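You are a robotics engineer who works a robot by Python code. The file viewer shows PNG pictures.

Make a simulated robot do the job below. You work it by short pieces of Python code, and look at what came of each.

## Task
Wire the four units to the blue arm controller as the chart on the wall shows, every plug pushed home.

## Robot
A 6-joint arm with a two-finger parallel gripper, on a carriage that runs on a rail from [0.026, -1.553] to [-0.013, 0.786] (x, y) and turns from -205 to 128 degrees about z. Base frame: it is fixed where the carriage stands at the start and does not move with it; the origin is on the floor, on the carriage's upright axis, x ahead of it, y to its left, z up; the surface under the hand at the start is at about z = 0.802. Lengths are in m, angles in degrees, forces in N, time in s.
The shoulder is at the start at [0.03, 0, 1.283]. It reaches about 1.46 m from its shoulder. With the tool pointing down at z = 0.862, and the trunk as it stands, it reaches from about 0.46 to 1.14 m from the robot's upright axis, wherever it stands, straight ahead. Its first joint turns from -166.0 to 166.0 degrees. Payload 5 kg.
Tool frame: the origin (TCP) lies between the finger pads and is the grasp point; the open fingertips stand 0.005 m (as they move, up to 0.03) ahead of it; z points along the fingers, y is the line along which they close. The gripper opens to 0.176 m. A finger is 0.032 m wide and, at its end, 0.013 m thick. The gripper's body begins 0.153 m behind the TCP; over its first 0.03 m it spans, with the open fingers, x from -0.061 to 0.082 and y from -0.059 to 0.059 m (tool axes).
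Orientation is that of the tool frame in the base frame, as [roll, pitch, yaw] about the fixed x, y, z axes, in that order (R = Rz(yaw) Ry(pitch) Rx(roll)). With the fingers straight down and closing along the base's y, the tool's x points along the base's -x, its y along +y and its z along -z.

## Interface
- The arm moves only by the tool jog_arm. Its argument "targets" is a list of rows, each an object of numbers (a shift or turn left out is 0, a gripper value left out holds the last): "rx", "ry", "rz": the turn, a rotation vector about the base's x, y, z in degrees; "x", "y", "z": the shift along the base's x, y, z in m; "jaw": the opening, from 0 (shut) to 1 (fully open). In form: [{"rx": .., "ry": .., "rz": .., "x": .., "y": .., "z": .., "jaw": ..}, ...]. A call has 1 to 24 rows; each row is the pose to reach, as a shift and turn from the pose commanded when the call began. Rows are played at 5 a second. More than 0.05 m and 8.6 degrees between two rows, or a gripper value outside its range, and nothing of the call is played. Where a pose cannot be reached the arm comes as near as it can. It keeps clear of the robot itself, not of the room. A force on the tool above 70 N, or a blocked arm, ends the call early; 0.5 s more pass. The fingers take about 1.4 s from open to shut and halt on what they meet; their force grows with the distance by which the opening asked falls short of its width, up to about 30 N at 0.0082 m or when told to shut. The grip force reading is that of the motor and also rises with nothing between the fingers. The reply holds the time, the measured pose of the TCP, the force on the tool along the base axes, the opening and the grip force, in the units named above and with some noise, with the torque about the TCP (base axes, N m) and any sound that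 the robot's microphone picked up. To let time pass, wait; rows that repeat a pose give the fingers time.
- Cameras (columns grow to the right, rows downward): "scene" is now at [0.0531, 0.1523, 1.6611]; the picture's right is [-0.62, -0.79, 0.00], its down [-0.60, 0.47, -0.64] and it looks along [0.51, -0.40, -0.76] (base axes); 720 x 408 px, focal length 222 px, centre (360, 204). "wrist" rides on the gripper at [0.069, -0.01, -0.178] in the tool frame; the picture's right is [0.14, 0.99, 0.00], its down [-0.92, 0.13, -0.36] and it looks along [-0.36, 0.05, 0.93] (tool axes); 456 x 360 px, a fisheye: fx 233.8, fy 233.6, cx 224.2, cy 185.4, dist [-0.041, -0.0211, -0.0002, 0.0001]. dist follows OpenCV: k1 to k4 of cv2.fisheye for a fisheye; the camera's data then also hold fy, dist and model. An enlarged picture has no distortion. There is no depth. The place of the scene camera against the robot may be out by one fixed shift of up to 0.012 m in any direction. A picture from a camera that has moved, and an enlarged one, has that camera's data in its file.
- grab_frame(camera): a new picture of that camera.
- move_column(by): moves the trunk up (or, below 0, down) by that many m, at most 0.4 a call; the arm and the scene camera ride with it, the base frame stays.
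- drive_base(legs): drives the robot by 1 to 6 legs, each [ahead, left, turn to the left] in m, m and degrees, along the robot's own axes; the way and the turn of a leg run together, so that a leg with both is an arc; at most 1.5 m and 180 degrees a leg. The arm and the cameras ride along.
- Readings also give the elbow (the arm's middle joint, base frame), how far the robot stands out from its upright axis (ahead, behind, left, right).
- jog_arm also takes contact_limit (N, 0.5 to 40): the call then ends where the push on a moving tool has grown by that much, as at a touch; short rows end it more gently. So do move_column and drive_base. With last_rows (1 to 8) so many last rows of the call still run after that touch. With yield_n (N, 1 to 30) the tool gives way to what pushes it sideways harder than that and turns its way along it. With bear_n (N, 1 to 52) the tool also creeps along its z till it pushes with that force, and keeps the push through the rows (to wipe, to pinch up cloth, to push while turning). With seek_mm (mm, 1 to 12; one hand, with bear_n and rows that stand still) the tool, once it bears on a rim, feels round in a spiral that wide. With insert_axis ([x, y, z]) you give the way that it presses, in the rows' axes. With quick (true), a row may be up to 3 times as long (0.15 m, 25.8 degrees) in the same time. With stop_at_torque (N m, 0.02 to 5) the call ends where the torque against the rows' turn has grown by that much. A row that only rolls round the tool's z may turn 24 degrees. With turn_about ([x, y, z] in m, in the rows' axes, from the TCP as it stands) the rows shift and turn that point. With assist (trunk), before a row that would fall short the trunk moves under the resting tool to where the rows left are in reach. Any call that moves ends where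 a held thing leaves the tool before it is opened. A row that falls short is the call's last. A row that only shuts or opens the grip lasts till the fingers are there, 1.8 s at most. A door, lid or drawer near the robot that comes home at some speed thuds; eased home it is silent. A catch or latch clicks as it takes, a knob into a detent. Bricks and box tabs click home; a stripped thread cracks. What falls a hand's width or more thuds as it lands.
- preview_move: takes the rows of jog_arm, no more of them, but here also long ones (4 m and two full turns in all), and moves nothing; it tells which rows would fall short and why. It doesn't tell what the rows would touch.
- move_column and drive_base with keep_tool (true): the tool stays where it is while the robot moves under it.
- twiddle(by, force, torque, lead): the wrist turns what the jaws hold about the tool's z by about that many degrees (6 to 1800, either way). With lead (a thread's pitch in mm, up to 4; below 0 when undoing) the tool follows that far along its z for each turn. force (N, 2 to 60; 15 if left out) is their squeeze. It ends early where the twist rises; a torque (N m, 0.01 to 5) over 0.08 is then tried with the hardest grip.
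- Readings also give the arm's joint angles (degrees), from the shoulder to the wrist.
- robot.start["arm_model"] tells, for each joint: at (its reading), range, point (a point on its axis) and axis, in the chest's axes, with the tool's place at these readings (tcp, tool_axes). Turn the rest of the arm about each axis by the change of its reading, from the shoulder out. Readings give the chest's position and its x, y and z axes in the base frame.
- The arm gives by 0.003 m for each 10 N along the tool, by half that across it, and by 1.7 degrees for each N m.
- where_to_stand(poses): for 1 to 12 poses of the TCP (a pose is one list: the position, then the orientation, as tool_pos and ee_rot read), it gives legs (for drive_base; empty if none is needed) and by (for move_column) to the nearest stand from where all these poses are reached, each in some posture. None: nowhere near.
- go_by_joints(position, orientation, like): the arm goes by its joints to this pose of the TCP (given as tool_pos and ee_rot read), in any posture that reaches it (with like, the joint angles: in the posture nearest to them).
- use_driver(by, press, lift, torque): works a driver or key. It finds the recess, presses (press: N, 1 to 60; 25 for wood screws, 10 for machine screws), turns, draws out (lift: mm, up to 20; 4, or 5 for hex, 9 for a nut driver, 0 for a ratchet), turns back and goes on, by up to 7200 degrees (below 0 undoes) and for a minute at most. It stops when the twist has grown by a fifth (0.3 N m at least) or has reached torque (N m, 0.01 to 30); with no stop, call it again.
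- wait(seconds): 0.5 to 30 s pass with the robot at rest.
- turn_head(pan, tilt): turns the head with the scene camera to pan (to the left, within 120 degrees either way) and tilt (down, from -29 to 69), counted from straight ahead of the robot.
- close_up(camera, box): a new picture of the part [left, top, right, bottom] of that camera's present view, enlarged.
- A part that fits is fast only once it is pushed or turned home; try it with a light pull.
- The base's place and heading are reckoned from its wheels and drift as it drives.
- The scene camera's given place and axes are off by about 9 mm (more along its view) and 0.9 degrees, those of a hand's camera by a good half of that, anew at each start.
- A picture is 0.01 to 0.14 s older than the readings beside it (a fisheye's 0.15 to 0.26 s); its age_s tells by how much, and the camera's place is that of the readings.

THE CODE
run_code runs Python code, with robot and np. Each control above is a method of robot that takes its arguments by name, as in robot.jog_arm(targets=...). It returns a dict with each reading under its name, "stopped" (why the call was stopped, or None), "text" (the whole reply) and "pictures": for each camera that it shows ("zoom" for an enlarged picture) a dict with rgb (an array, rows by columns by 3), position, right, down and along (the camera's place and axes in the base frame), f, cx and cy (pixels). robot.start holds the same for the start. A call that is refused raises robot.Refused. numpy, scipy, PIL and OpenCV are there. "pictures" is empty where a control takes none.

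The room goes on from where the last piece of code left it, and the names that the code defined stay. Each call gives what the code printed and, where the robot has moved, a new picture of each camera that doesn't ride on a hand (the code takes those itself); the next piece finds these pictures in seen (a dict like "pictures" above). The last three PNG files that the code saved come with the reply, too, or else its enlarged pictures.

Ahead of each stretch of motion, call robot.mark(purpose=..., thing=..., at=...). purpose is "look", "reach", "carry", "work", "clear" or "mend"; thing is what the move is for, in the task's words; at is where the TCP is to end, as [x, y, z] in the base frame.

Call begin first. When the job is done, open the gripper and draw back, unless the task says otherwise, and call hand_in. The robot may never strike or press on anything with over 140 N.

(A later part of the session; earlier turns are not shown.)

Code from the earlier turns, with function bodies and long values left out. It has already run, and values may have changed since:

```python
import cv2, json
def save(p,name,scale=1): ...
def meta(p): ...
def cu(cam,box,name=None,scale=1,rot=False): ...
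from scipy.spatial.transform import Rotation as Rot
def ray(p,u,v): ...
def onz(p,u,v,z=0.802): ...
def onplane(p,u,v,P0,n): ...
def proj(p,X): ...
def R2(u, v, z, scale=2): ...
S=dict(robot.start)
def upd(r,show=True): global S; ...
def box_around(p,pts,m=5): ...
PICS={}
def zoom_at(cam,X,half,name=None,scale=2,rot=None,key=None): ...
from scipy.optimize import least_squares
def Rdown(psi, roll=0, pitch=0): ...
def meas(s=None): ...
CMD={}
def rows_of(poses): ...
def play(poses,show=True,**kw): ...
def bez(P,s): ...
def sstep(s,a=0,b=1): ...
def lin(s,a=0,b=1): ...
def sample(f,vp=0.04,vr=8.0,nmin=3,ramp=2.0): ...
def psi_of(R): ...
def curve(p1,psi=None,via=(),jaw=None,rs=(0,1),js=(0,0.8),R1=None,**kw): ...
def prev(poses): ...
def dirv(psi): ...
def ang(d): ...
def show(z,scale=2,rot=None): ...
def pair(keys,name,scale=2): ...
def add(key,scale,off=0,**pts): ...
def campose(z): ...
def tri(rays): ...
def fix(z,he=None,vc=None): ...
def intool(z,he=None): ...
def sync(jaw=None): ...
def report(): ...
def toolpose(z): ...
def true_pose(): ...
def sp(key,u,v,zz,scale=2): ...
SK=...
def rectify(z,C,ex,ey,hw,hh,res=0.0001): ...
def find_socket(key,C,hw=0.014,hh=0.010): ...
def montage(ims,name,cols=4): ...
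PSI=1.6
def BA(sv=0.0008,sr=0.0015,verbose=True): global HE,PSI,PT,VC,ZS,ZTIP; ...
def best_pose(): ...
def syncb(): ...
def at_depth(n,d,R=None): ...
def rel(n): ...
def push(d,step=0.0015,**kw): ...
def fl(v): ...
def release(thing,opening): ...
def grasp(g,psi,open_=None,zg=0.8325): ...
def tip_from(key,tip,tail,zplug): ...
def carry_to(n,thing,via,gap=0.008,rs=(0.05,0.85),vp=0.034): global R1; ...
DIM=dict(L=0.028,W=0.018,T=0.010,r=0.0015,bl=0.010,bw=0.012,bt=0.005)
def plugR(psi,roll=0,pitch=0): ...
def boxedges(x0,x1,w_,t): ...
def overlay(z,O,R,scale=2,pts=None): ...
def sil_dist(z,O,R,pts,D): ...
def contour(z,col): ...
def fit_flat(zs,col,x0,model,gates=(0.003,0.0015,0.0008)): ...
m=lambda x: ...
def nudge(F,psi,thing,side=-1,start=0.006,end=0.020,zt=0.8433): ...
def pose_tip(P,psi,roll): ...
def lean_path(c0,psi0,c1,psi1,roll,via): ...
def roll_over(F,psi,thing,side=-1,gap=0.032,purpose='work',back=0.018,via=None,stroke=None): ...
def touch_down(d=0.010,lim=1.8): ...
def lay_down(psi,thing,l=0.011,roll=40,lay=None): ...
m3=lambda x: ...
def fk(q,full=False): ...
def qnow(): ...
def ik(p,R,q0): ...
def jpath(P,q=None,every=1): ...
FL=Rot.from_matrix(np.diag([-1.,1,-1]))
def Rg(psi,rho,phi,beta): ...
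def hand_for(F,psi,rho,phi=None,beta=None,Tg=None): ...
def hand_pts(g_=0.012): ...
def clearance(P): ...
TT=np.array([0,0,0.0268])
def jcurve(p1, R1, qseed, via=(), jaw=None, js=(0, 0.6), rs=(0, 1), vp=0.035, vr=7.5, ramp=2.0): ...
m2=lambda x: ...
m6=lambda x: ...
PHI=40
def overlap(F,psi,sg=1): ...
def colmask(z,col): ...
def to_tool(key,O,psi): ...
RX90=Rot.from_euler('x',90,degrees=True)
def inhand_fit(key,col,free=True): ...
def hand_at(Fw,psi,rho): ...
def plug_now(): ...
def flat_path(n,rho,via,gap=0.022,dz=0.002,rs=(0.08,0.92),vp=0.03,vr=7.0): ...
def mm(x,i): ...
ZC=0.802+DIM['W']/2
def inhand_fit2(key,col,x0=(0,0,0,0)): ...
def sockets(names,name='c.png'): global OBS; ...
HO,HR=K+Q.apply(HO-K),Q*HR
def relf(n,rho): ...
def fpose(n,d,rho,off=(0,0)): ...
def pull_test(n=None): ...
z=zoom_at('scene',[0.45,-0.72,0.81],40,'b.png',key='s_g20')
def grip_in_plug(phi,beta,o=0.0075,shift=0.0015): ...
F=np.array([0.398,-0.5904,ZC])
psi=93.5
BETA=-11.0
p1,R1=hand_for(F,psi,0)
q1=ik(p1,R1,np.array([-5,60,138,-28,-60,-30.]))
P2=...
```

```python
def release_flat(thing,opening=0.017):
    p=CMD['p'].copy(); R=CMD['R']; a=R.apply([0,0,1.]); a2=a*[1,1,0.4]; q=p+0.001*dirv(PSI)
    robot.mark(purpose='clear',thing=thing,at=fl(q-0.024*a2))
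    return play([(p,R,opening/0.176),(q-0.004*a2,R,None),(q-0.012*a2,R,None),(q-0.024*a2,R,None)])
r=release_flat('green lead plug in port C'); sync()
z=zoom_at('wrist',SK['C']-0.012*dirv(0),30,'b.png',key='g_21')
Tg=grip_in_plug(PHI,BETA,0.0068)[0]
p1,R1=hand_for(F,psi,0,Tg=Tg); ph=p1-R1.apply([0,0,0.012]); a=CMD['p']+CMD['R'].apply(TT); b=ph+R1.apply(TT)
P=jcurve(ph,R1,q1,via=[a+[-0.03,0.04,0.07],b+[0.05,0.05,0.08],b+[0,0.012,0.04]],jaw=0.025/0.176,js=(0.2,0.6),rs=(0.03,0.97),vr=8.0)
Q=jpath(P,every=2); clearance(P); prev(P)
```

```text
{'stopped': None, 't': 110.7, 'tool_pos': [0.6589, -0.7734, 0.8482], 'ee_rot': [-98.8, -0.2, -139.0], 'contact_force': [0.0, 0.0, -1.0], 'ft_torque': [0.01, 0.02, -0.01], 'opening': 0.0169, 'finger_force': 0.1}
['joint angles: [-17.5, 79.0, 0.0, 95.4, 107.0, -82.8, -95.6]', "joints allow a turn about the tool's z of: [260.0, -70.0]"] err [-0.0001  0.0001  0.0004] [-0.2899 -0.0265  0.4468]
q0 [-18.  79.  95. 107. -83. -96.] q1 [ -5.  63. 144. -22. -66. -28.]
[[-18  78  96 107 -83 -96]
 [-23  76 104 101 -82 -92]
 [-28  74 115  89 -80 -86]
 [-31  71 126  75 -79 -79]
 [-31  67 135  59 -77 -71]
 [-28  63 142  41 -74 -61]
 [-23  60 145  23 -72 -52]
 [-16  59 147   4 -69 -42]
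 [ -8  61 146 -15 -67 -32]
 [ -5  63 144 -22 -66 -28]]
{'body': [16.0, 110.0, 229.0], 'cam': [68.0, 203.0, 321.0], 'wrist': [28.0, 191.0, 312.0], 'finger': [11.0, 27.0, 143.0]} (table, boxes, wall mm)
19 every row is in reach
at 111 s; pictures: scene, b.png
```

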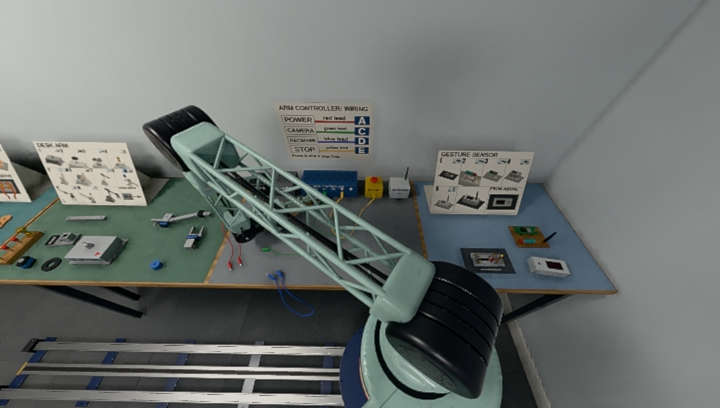

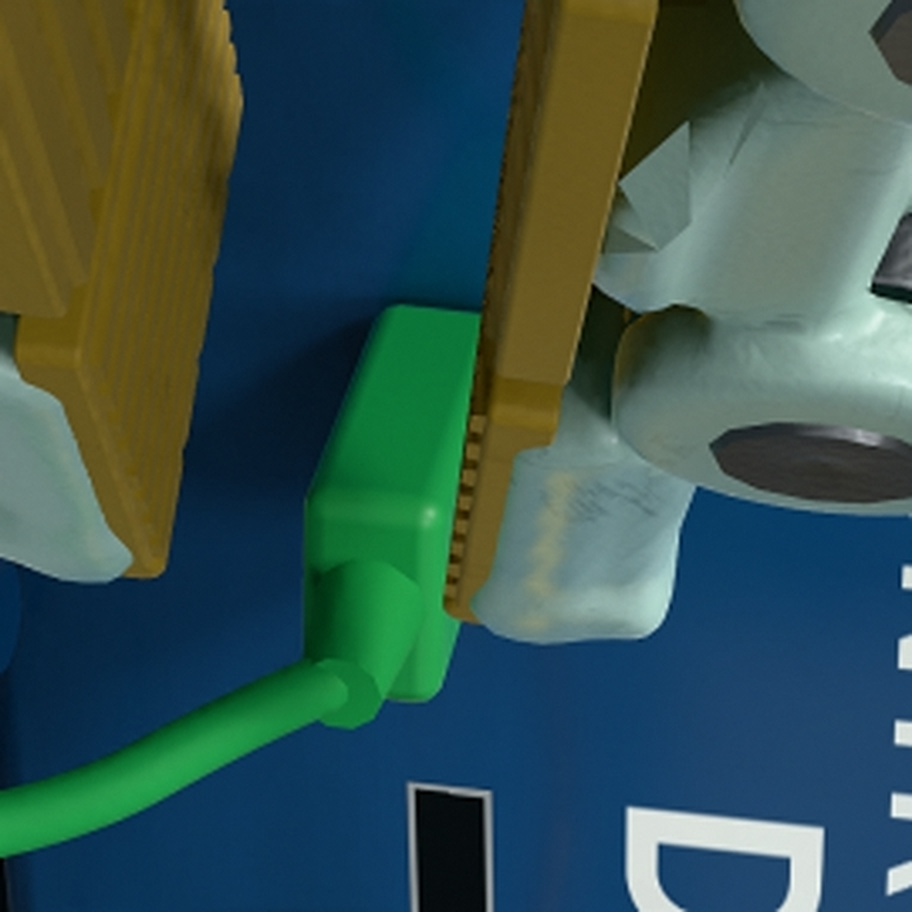

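```python
P=jcurve(ph,R1,q1,via=[a+[-0.02,0.05,0.065],b+[0.08,0.07,0.06],b+[0.005,0.02,0.03]],jaw=0.025/0.176,js=(0.2,0.6),rs=(0.03,0.97),vr=8.0)
Q=jpath(P,every=3); clearance(P)
robot.mark(purpose='reach',thing='green lead, second plug',at=fl(p1))
r=play(P); report(); sync()
def look_flat(key,col,F,psi,half=38,name='a.png',gates=(0.004,0.002,0.001,0.0005)):
    z=fix(zoom_at('wrist',np.array(F)-0.014*dirv(psi),half,None,key=key))
    x,sel,e=fit_flat([z],col,[F[0],F[1],psi],m2,gates=gates)
    x6,s6,e6=fit_flat([z],col,[x[0],x[1],ZC,x[2],90,0],m6,gates=(0.001,0.0005))
    print('upright fit',x,round(e,3),'free fit',x6,round(e6,3))
    overlay(z,*m2(x)[:2],pts=sel[0]).save(name); return np.r_[x[:2],ZC],x[2],x6
F,psi,x6=look_flat('h_1','green',F,psi)
```

```text
q0 [-18.  79.  95. 107. -83. -96.] q1 [ -5.  63. 144. -22. -66. -28.]
[[-18  78  96 107 -83 -96]
 [-26  75 108  95 -81 -89]
 [-30  72 123  75 -79 -79]
 [-29  66 136  50 -75 -66]
 [-22  62 143  23 -72 -52]
 [-12  60 145  -6 -68 -37]
 [ -5  63 144 -22 -66 -28]]
{'body': [16.0, 109.0, 228.0], 'cam': [67.0, 202.0, 320.0], 'wrist': [27.0, 190.0, 311.0], 'finger': [11.0, 26.0, 142.0]} (table, boxes, wall mm)
{'stopped': None, 't': 115.1, 'tool_pos': [0.3937, -0.6365, 0.8472], 'ee_rot': [-169.4, 39.6, -86.7], 'contact_force': [1.1, -0.5, -0.7], 'ft_torque': [-0.01, -0.01, 0.04], 'opening': 0.0231, 'finger_force': 0.1}
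['joint angles: [-4.8, 63.2, 0.0, 144.5, -22.7, -65.5, -28.4]', "joints allow a turn about the tool's z of: [200.0, -140.0]"] err [-0.0001 -0.0014 -0.0003] [-0.4175  0.2831  0.056 ]
true [ 0.3937 -0.6367  0.8462] psi 93.31 err mm [-0.0244 -1.5672 -1.3685] deg [-0.3471  0.2778  0.0571]
upright fit [ 0.4    -0.5913 93.7454] 0.052 free fit [ 0.4    -0.591   0.8104 93.7893 90.0749 -0.0706] 0.053
at 115 s; pictures: scene, a.png
```

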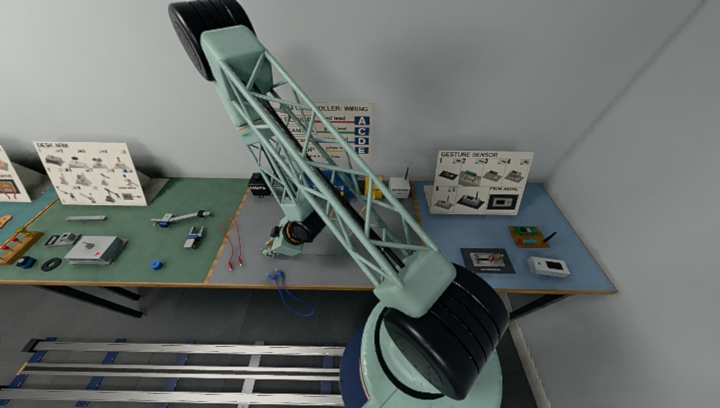

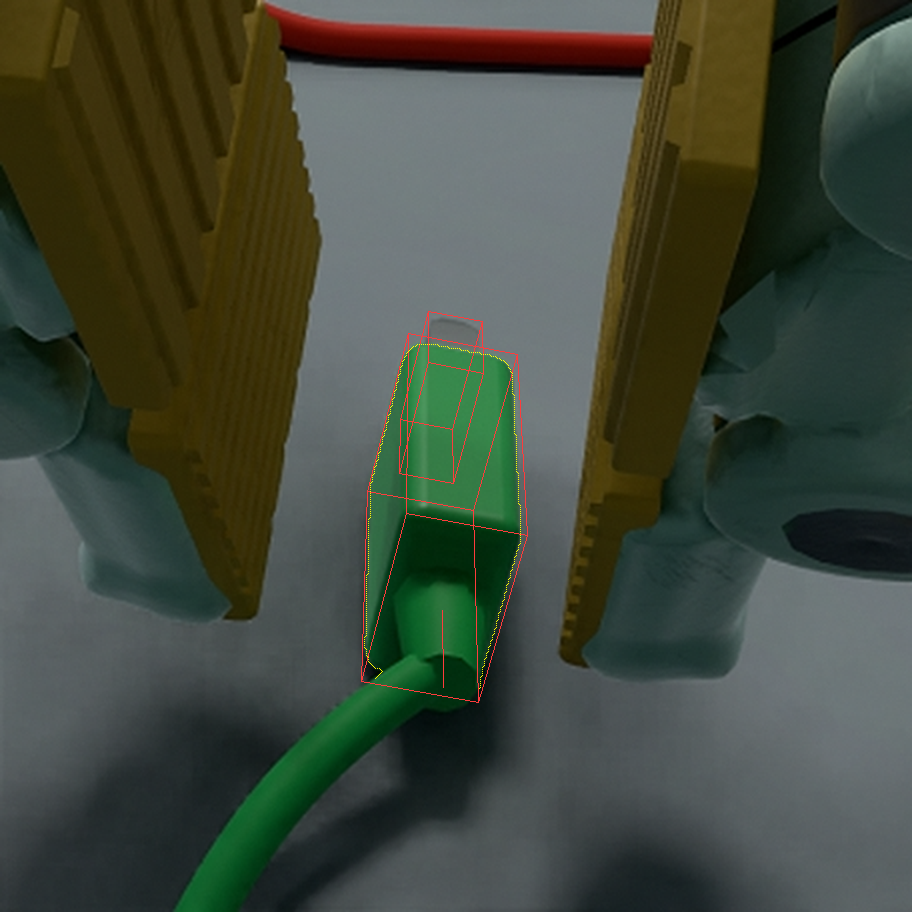

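```python
def pinch(tag,col,F,psi,o=0.0068,shift=0.0015):
    global HO,HR
    Tg=grip_in_plug(PHI,BETA,o,shift)[0]; p1,R1=hand_for(F,psi,0,Tg=Tg)
    r=play(curve(p1,R1=R1,jaw=0.019/0.176,js=(0.2,1),vp=0.008),contact_limit=5); report()
    F,psi,x6=look_flat(tag+'a',col,F,psi,34,'b.png')
    Fb=0.5*(F+x6[:3]) if abs(x6[2]-ZC)<0.0025 else F
    HO,HR=to_tool(tag+'a',Fb,psi)
    k=HO+HR.apply([-0.028,-0.005*np.sign(BETA),0.0085]); ov=(0.0268-k[2])*1e3; print('corner in tool',k,'overlap',round(ov,1))
    if 5.0<ov<8.3 and not r['stopped']:
        r=play([(CMD['p'],CMD['R'],0.0068/0.176)])
        zoom_at('wrist',F-0.014*dirv(psi),30,None,key=tag+'b')
        O_,R_,im=inhand_fit2(tag+'b',col); im.save('a.png')
        return F,psi,O_,R_
    return F,psi,None,None
F,psi,O_,R_=pinch('h_2','green',F,psi)
```

```text
{'stopped': None, 't': 116.4, 'tool_pos': [0.3955, -0.6271, 0.8391], 'ee_rot': [-169.2, 39.8, -86.3], 'contact_force': [0.0, -0.2, -0.7], 'ft_torque': [0.0, -0.01, 0.02], 'opening': 0.019, 'finger_force': 0.0}
['joint angles: [-5.4, 63.7, 0.0, 143.1, -22.5, -65.2, -28.0]', "joints allow a turn about the tool's z of: [200.0, -140.0]"] err [-0.0022  0.0012  0.0006] [-0.2095  0.1401  0.0829]
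true [ 0.3956 -0.6263  0.8394] psi 93.61 err mm [-2.1678  2.011   0.8909] deg [-0.1283  0.1554  0.0004]
upright fit [ 0.3974 -0.5918 93.7285] 0.048 free fit [ 0.3975 -0.5906  0.8099 93.9327 90.0941 -0.3846] 0.048
corner in tool [0.008  0.0047 0.0198] overlap 7.0
{'stopped': None, 't': 116.9, 'tool_pos': [0.3956, -0.6272, 0.8392], 'ee_rot': [-169.0, 39.9, -86.4], 'contact_force': [0.2, 0.5, -0.4], 'ft_torque': [0.01, -0.02, -0.01], 'opening': 0.0108, 'finger_force': 11.1}
['mean force: [0.19, -0.33, -0.07]', 'joint angles: [-5.4, 63.7, 0.0, 143.1, -22.5, -65.2, -28.0]', "joints allow a turn about the tool's z of: [200.0, -140.0]"] err [-0.0021  0.0011  0.0007] [-0.0998 -0.0064 -0.1454]
in-hand dy mm, tilt deg, dx mm, pivot deg [ -2.2153 -17.6265  -0.2675   0.4018] 0.1539040812858054
at 117 s; pictures: scene, b.png, a.png
```

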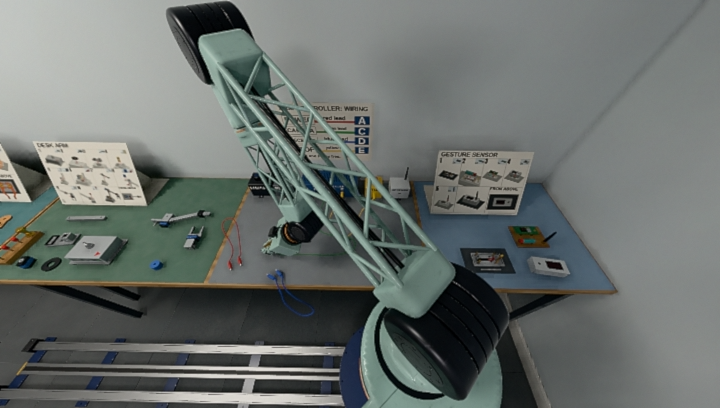

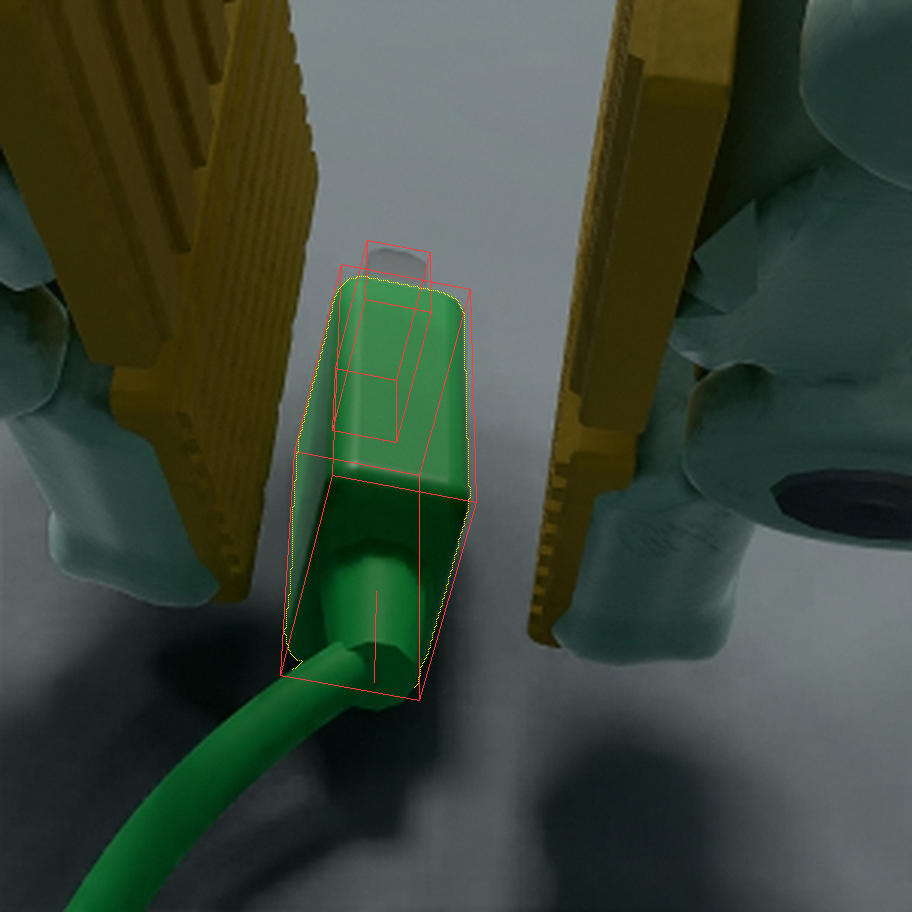

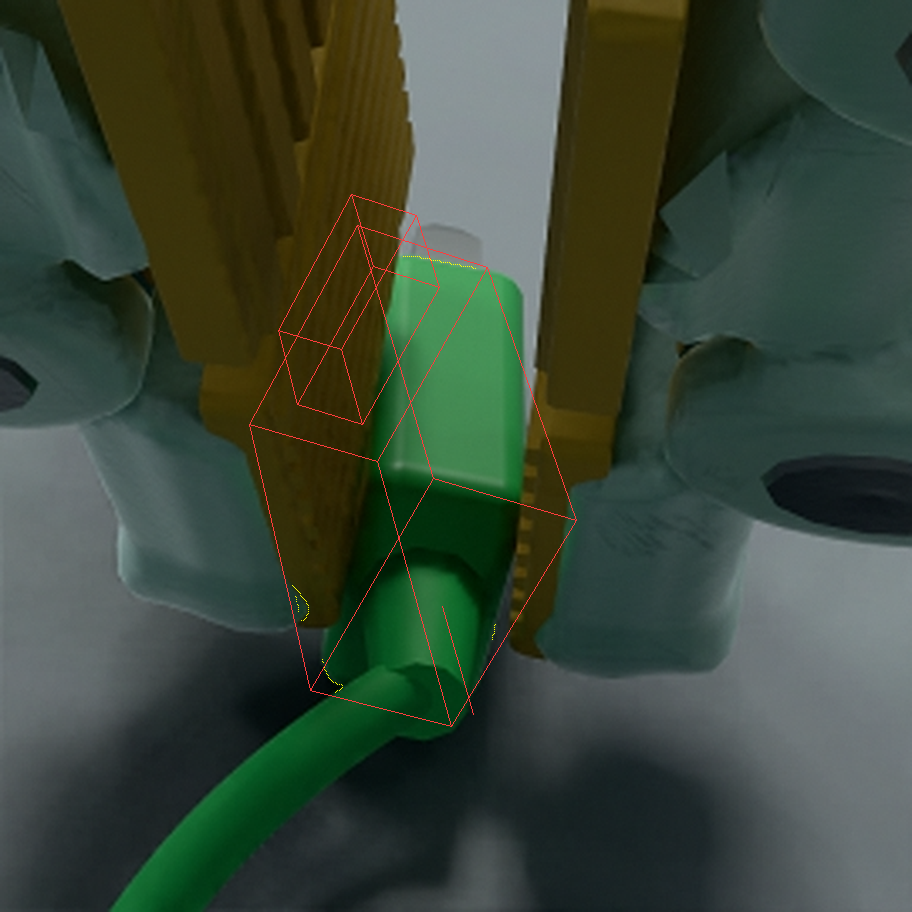

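```python
def inhand_fit2(key,col,x0=None):
    z=intool(PICS[key]); K=HO+HR.apply([-0.024,0,0.005]); g_=PICS[key]['S']['opening']/2
    def m(x):
        Q=Rot.from_rotvec([x[1],x[3],0],degrees=True)
        return K+Q.apply(HO-K)+[x[2]*1e-3,x[0]*1e-3,0],Q*HR*RX90,DIM
    c=contour(z,col); x=np.array([-K[1]*1e3,0,0,0] if x0 is None else x0,float)
    occ=np.zeros(z['rgb'].shape[:2],np.uint8)
    if BETA>0: B=[[[xx,yy,zz] for xx in(-.0165,.0165) for yy in(-g_-0.0006,-g_-0.03) for zz in(-0.045,0.0)]+[[xx,-g_+0.0004,0.029] for xx in(-.0165,.0165)]]
    else: B=[[[xx,yy,zz] for xx in(-.0165,.0175) for yy in(g_-0.0007,g_+0.03) for zz in(-0.045,0.029)],[[xx,yy,zz] for xx in(-.0165,.0175) for yy in(-g_-0.0006,-g_-0.03) for zz in(0.01,0.029)]]
    for b in B: cv2.fillConvexPoly(occ,cv2.convexHull(np.array([proj(z,v) for v in b]).astype(np.int32)),1)
    c=c[occ[c[:,1].astype(int),c[:,0].astype(int)]==0]
    for gate in (0.001,0.0006,0.0004):
        O,R,D=m(x); t=proj(z,O+R.apply([-0.037,0,0])); sel=c[(np.abs(sil_dist(z,O,R,c,D))<gate)&(np.linalg.norm(c-t,axis=1)>z['f']*0.0042/0.2)]
        s=least_squares(lambda x:np.r_[sil_dist(z,*m(x)[:2],sel,DIM)*1e3,x[3]*0.3,x[1]*0.05],x,loss='soft_l1',f_scale=gate*250); x=s.x
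    print('in-hand dy mm, tilt deg, dx mm, pivot deg',x,np.median(np.abs(s.fun)),len(sel))
    O,R,D=m(x); return O,R*RX90.inv(),overlay(z,O,R,pts=sel)
O_,R_,im=inhand_fit2('h_2b','green'); im.save('a.png'); print(O_,(R_.inv()*FL).as_euler('ZYX',degrees=True))
HO0,HR0=HO,HR; HO,HR=O_,R_
P=flat_path('CAM',90,[F+[0.01,0.02,0.06],SK['CAM']+[-0.14,-0.03,0.06],SK['CAM']+[-0.07,0,0.02]],gap=0.016,dz=0.002,vr=7.8,rs=(0.04,0.96))
Q=jpath(P,every=3); clearance(P[1:]); prev(P)
```

```text
in-hand dy mm, tilt deg, dx mm, pivot deg [-0.6489  0.4888 -0.2633 -0.1246] 0.07139315191525772 306
[-0.0084  0.0036  0.0448] [ -0.1491 -39.7595 -10.2792]
[[ -5  58 141 -24 -58 -19]
 [ -2  55 135 -33 -47  11]
 [  1  56 131 -39 -49  36]
 [  3  60 129 -37 -60  54]
 [  2  67 128 -28 -76  67]
 [ -3  75 124 -13 -94  82]
 [ -3  78 119  -8 -97  88]]
{'body': [15.0, 109.0, 227.0], 'cam': [46.0, 205.0, 324.0], 'wrist': [29.0, 157.0, 266.0], 'finger': [14.0, 28.0, 149.0]} (table, boxes, wall mm)
21 every row is in reach
at 117 s; pictures: scene, a.png
```

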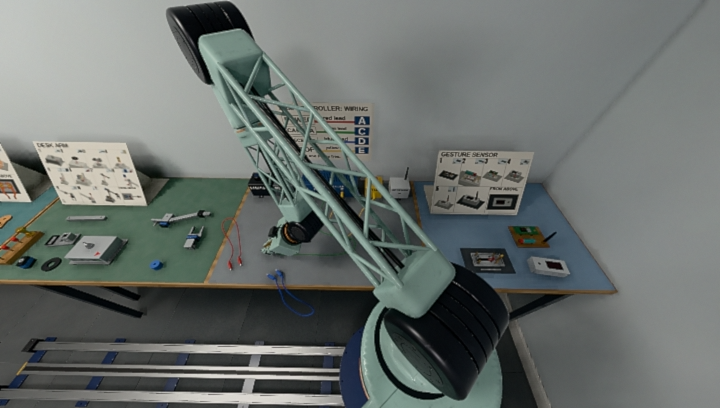

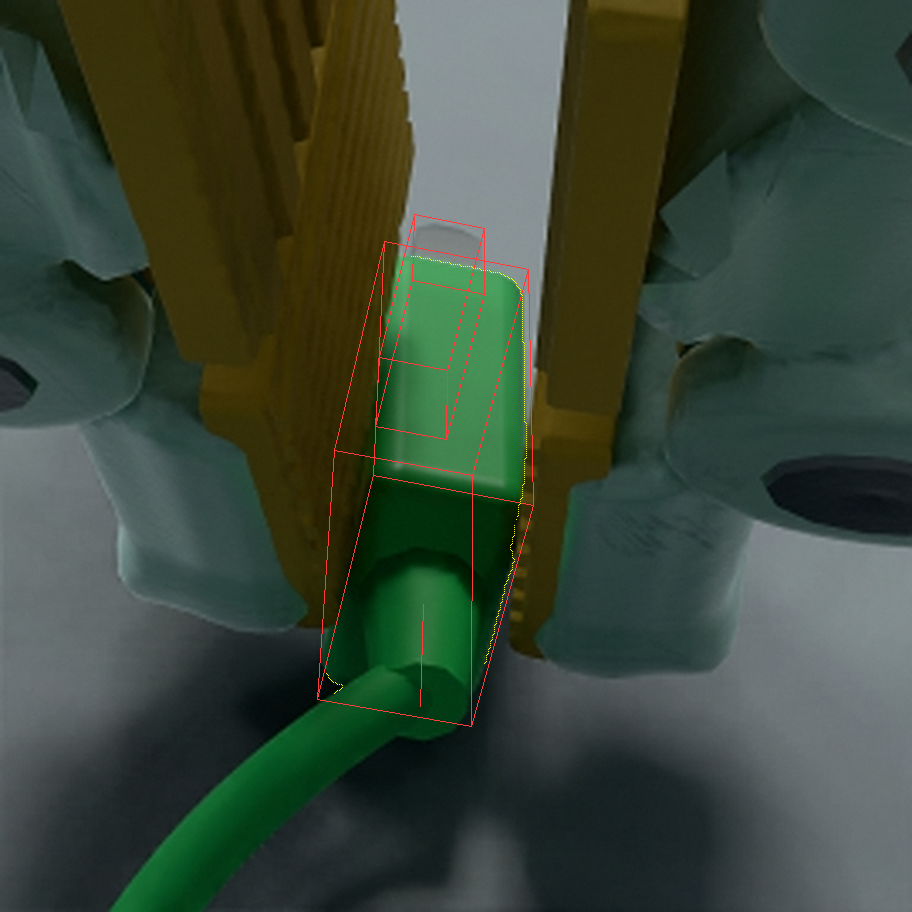

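```python
robot.mark(purpose='carry',thing='green lead plug to the CAMERA unit',at=fl(P[-1][0]))
r=play(P); report()
w=robot.grab_frame(camera='wrist')['pictures']['wrist']; save(w,'w.png',2)
sockets(['CAM','POW','A'],'c.png'); BA(verbose=False)
z=zoom_at('wrist',plug_now()[0]-0.004*dirv(0),30,None,key='h_3')
O_,R_,im=inhand_fit2('h_3','green',[0,0,0,0]); im.save('a.png'); relf('CAM',90)
```

```text
{'stopped': None, 't': 121.8, 'tool_pos': [0.647, -0.5132, 0.8498], 'ee_rot': [100.3, -0.1, 141.2], 'contact_force': [0.0, -0.6, 0.0], 'ft_torque': [0.01, 0.06, -0.03], 'opening': 0.0108, 'finger_force': 10.5}
['joint angles: [-3.5, 78.2, 0.0, 119.1, -8.1, -96.9, 87.6]', "joints allow a turn about the tool's z of: [80.0, -260.0]"] err [-0.0018  0.002   0.0017] [ 0.049  -0.0581 -0.1349]
true [ 0.6473 -0.513   0.8498] psi -38.78 err mm [-1.4082  2.2606  1.6212] deg [ 0.0711 -0.0434 -0.115 ]
CAM@121.8 [13.1  5.6] [ 0.0354 -1.8525  1.3866]
POW@121.8 [6.6 6.4] [ 0.0256 -1.3376  1.05  ]
HE mm [-3.4574 -3.2221  3.721 ] deg [-0.1345 -0.3445  0.0594] sd [0.2872 0.2585 0.3383] [0.0445 0.0457 0.0526] 
ztip 0.029 dz -0.0001 line [0.715  0.0186 0.8418] psi 1.07 sd [0.0004 0.001  0.0003] cost 87.8 139
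121.8 [-0.5616  0.761  -0.7566] [-0.0481  0.0093  0.0175]
in-hand dy mm, tilt deg, dx mm, pivot deg [ 0.1877  3.6217  1.9444 -5.4785] 0.095210709025597 326
blade tip rel. socket (in, left, up) mm [-17.84   3.53   2.56] rot [ 0.02 -0.03 -0.07]
at 122 s; pictures: scene, w.png, c.png, a.png
```

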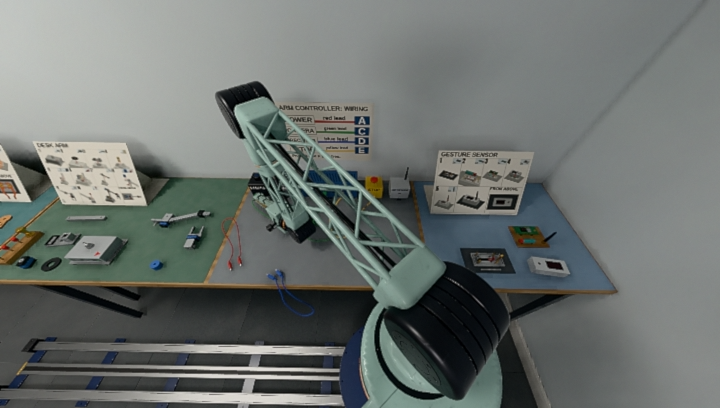

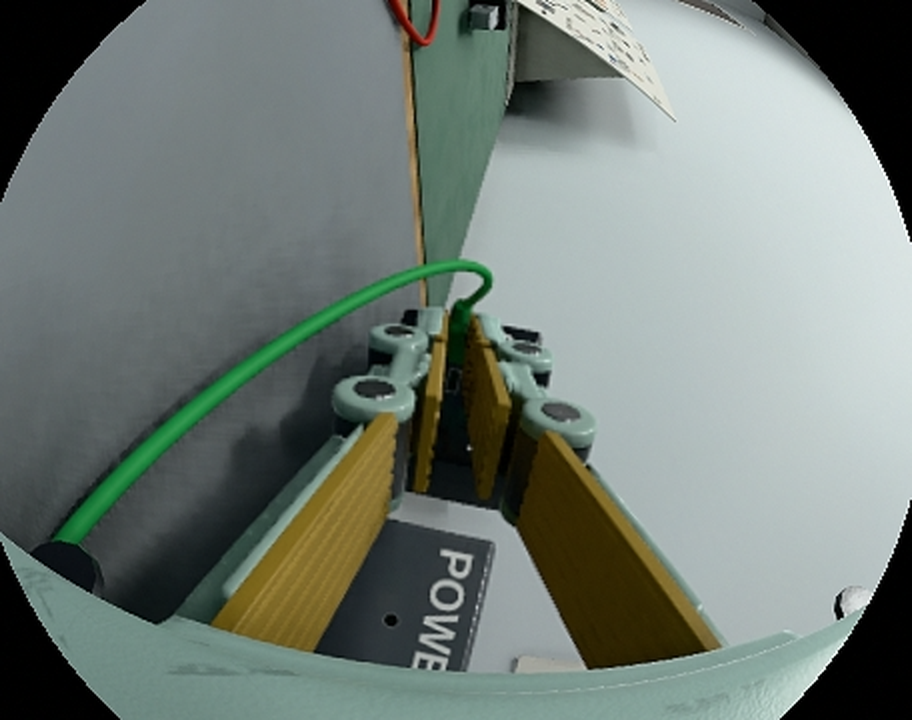

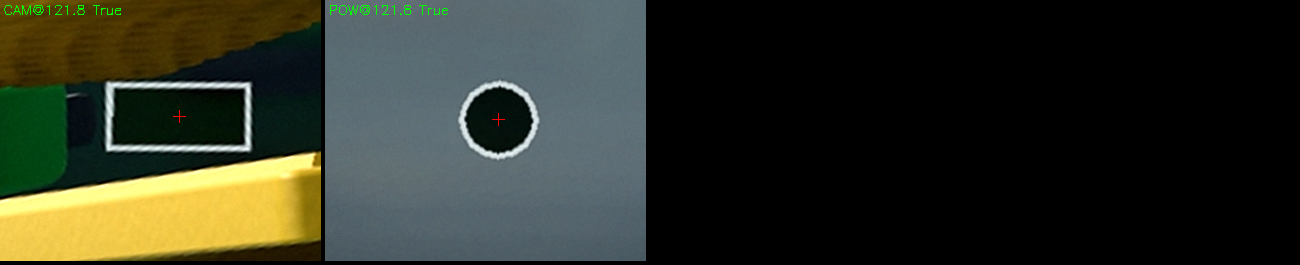

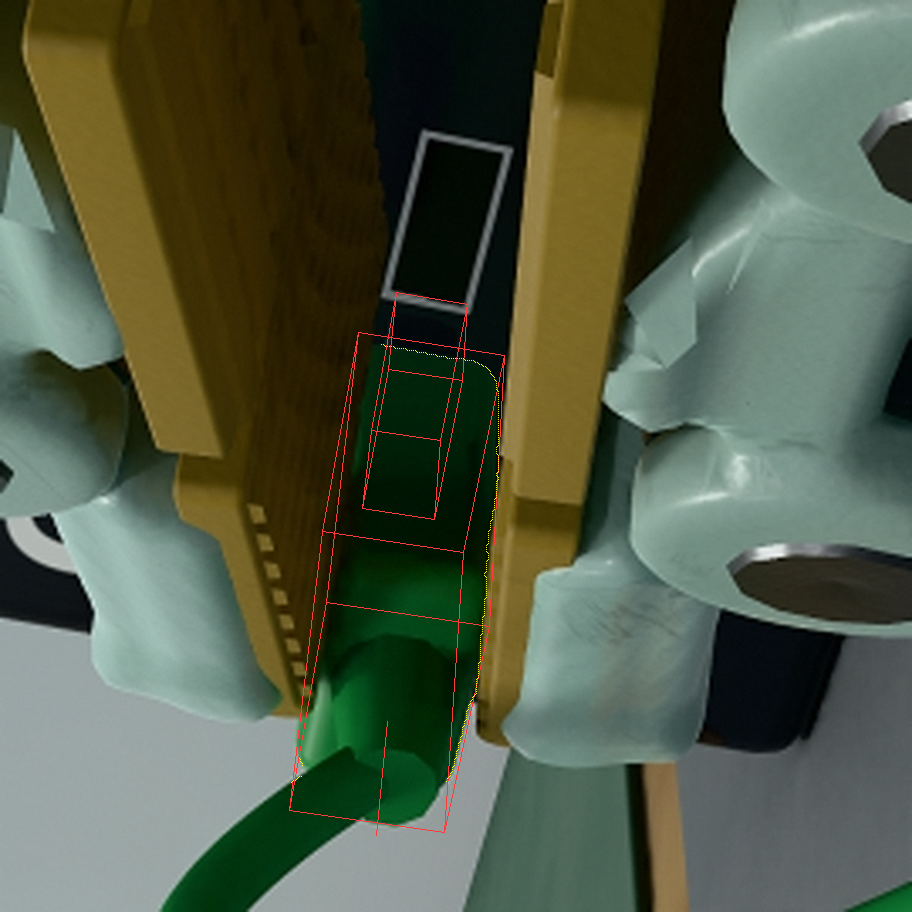

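```python
def show_hand(key,n,name='a.png'):
    z=zoom_at('wrist',plug_now()[0]-0.006*dirv(0),28,None,key=key); overlay(intool(z),HO,HR*RX90).save(name); return z
def to_mouth(n,rho,thing,d=-0.0045):
    syncb(); p1,R1=fpose(n,d,rho)
    P=curve(p1,R1=R1,via=[fpose(n,d-0.008,rho)[0]],vp=0.008)
    robot.mark(purpose='carry',thing=thing,at=fl(p1))
    return play(P,contact_limit=5)
r=to_mouth('CAM',90,'green lead plug to the CAMERA unit')
sockets(['CAM','POW','A'],'c.png'); BA(verbose=False); relf('CAM',90)
z=show_hand('h_4','CAM')
z=zoom_at('scene',SK['CAM']-[0.015,0,0],10,'b.png',key='s_h4')
```

```text
{'stopped': None, 't': 123.0, 'tool_pos': [0.6609, -0.5171, 0.8475], 'ee_rot': [100.2, -0.1, 141.1], 'contact_force': [0.3, 0.1, 0.3], 'ft_torque': [-0.02, 0.01, 0.01], 'opening': 0.0108, 'finger_force': 10.3}
['joint angles: [-2.4, 78.3, 0.0, 118.1, -9.1, -96.0, 87.4]', "joints allow a turn about the tool's z of: [80.0, -260.0]"] err [ 0.0007 -0.0016  0.001 ] [ 0.1269 -0.1208 -0.2078]
CAM@123.0 rejected (np.float64(5.2), np.float64(5.5))
POW@123.0 [6.7 6.4] [ 0.0091 -0.4901  1.5924]
HE mm [-3.411  -3.2781  3.6608] deg [-0.1297 -0.3401  0.0754] sd [0.282  0.2541 0.3138] [0.0442 0.0455 0.0514] 
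ztip 0.029 dz -0.0001 line [0.7149 0.0184 0.842 ] psi 1.06 sd [0.0003 0.001  0.0003] cost 91.0 141
123.0 [-0.1205  0.3398 -1.1949] [0.0243 0.0121 0.001 ]
blade tip rel. socket (in, left, up) mm [-3.96 -0.59 -0.29] rot [ 0.18 -0.07 -0.14]
at 123 s; pictures: scene, c.png, a.png, b.png
```

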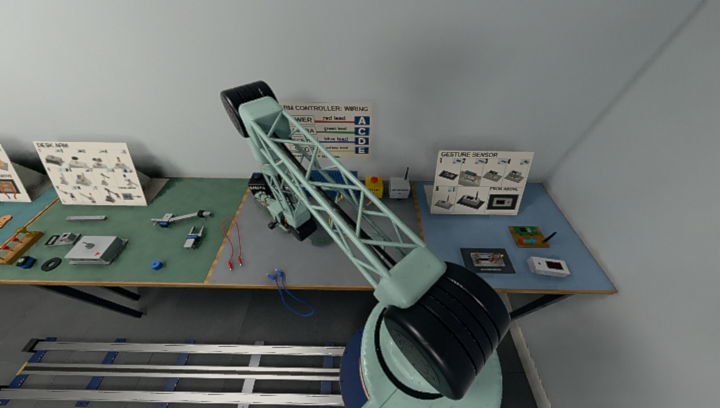

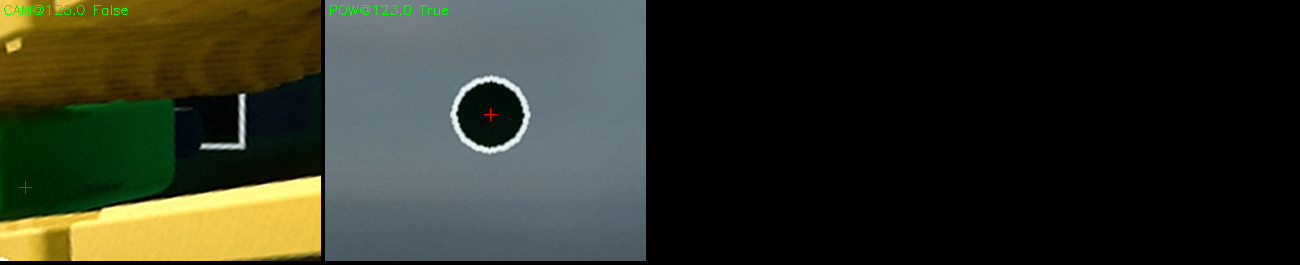

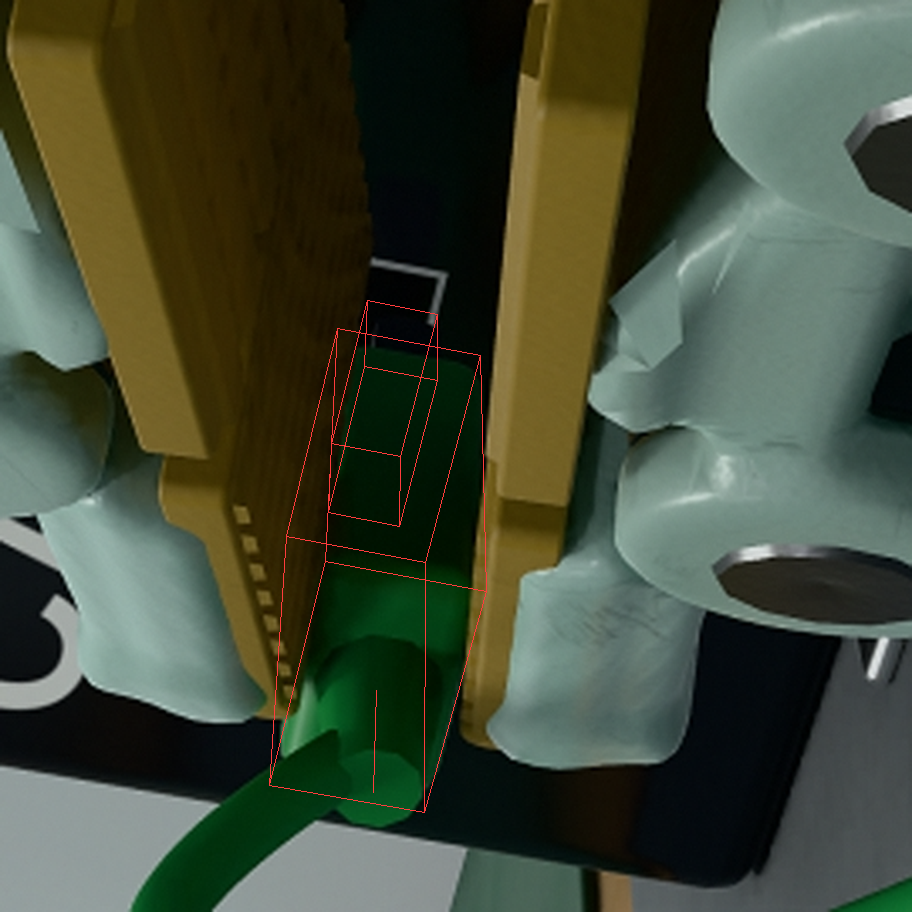

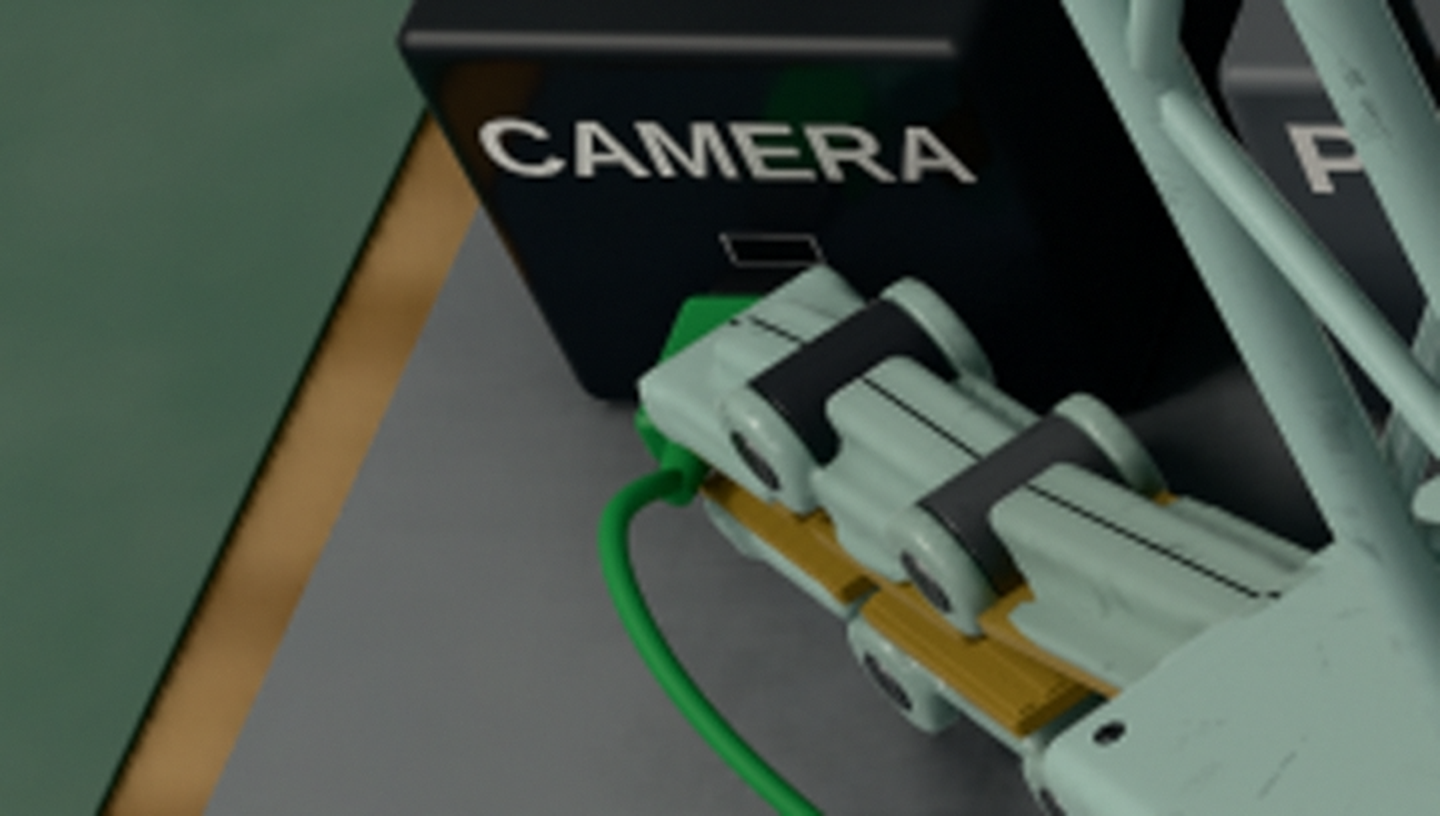

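```python
def insert_flat(n,rho,thing,off=(0,0)):
    syncb(); robot.mark(purpose='work',thing=thing,at=fl(fpose(n,0.009,rho)[0]))
    P=[(*fpose(n,d,rho,off),None) for d in (-0.0025,-0.001,0.0005,0.002,0.0035)]
    r=play(P,contact_limit=8); o=relf(n,rho); return r,o
def home_flat(n,rho,depth):
    p=CMD['p'].copy(); R=CMD['R']; d=0.009-depth+0.0052; k=int(np.ceil(d/0.002))
    r=play([(p,R,0.0)]+[(p+dirv(PSI)*d*(i+1)/k,R,None) for i in range(k)],contact_limit=25); relf(n,rho); return r
r,o=insert_flat('CAM',90,'green lead plug into the CAMERA unit')
sockets(['POW'],'c.png'); BA(verbose=False); o=relf('CAM',90)
z=show_hand('h_5','CAM')
z=zoom_at('scene',SK['CAM']-[0.015,0,0],10,'b.png',key='s_h5')
if o[0]>1.5 and not r['stopped']:
    r=home_flat('CAM',90,0.0035)
    if 'snap' in r['text']: r=pull_test(); relf('CAM',90)
    z=zoom_at('scene',SK['CAM']-[0.015,0,0],10,'c.png',key='s_h6')
```

```text
{'stopped': None, 't': 124.1, 'tool_pos': [0.6661, -0.5169, 0.8472], 'ee_rot': [100.4, -0.1, 141.9], 'contact_force': [-2.7, 0.0, 0.5], 'ft_torque': [0.04, 0.0, 0.12], 'opening': 0.0104, 'finger_force': 10.6}
['joint angles: [-1.6, 78.1, 0.0, 117.5, -10.5, -95.1, 87.2]', "joints allow a turn about the tool's z of: [80.0, -260.0]"] err [-0.0021 -0.0013  0.0005] [-0.029   0.0043  0.6044]
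blade tip rel. socket (in, left, up) mm [ 1.7  -0.24  0.9 ] rot [ 0.04 -0.09  0.53]
POW@124.1 [6.6 6.5] [ 0.0083 -0.4527 -0.2997]
HE mm [-3.3948 -3.2575  3.7178] deg [-0.1281 -0.3393  0.077 ] sd [0.279  0.251  0.2986] [0.044  0.0455 0.0507] 
ztip 0.0291 dz -0.0001 line [0.7149 0.0184 0.8419] psi 1.05 sd [0.0003 0.0009 0.0003] cost 91.4 143
124.1 [0.0341 0.3419 0.2319] [-0.0043 -0.0021  0.0037]
blade tip rel. socket (in, left, up) mm [1.76 0.16 1.17] rot [ 0.03 -0.09  0.54]
{'stopped': None, 't': 126.0, 'tool_pos': [0.6752, -0.5182, 0.8479], 'ee_rot': [100.5, -0.1, 142.6], 'contact_force': [-11.8, -0.4, -0.3], 'ft_torque': [0.08, 0.02, 0.37], 'opening': 0.0104, 'finger_force': 28.4}
['joint angles: [-0.6, 77.9, 0.0, 116.9, -12.1, -94.1, 86.9]', "joints allow a turn about the tool's z of: [80.0, -260.0]", 'heard: snap'] err [-0.0037 -0.0028  0.0012] [-0.1078  0.0658  1.3046]
blade tip rel. socket (in, left, up) mm [ 9.45 -0.89  1.54] rot [-0.12  0.04  1.24]
{'stopped': None, 't': 126.8, 'tool_pos': [0.6748, -0.5177, 0.8477], 'ee_rot': [100.2, 0.2, 141.7], 'contact_force': [2.1, 1.0, 2.4], 'ft_torque': [0.11, -0.14, -0.07], 'opening': 0.0104, 'finger_force': 28.4}
['joint angles: [-1.2, 78.1, 0.0, 117.0, -10.7, -94.6, 87.0]', "joints allow a turn about the tool's z of: [80.0, -260.0]"] err [ 0.0025 -0.0022  0.001 ] [-0.0593 -0.3549  0.4045]
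blade tip rel. socket (in, left, up) mm [ 8.95 -1.56  1.46] rot [-0.02 -0.34  0.36]
at 127 s; pictures: scene, a.png, b.png, c.png
```

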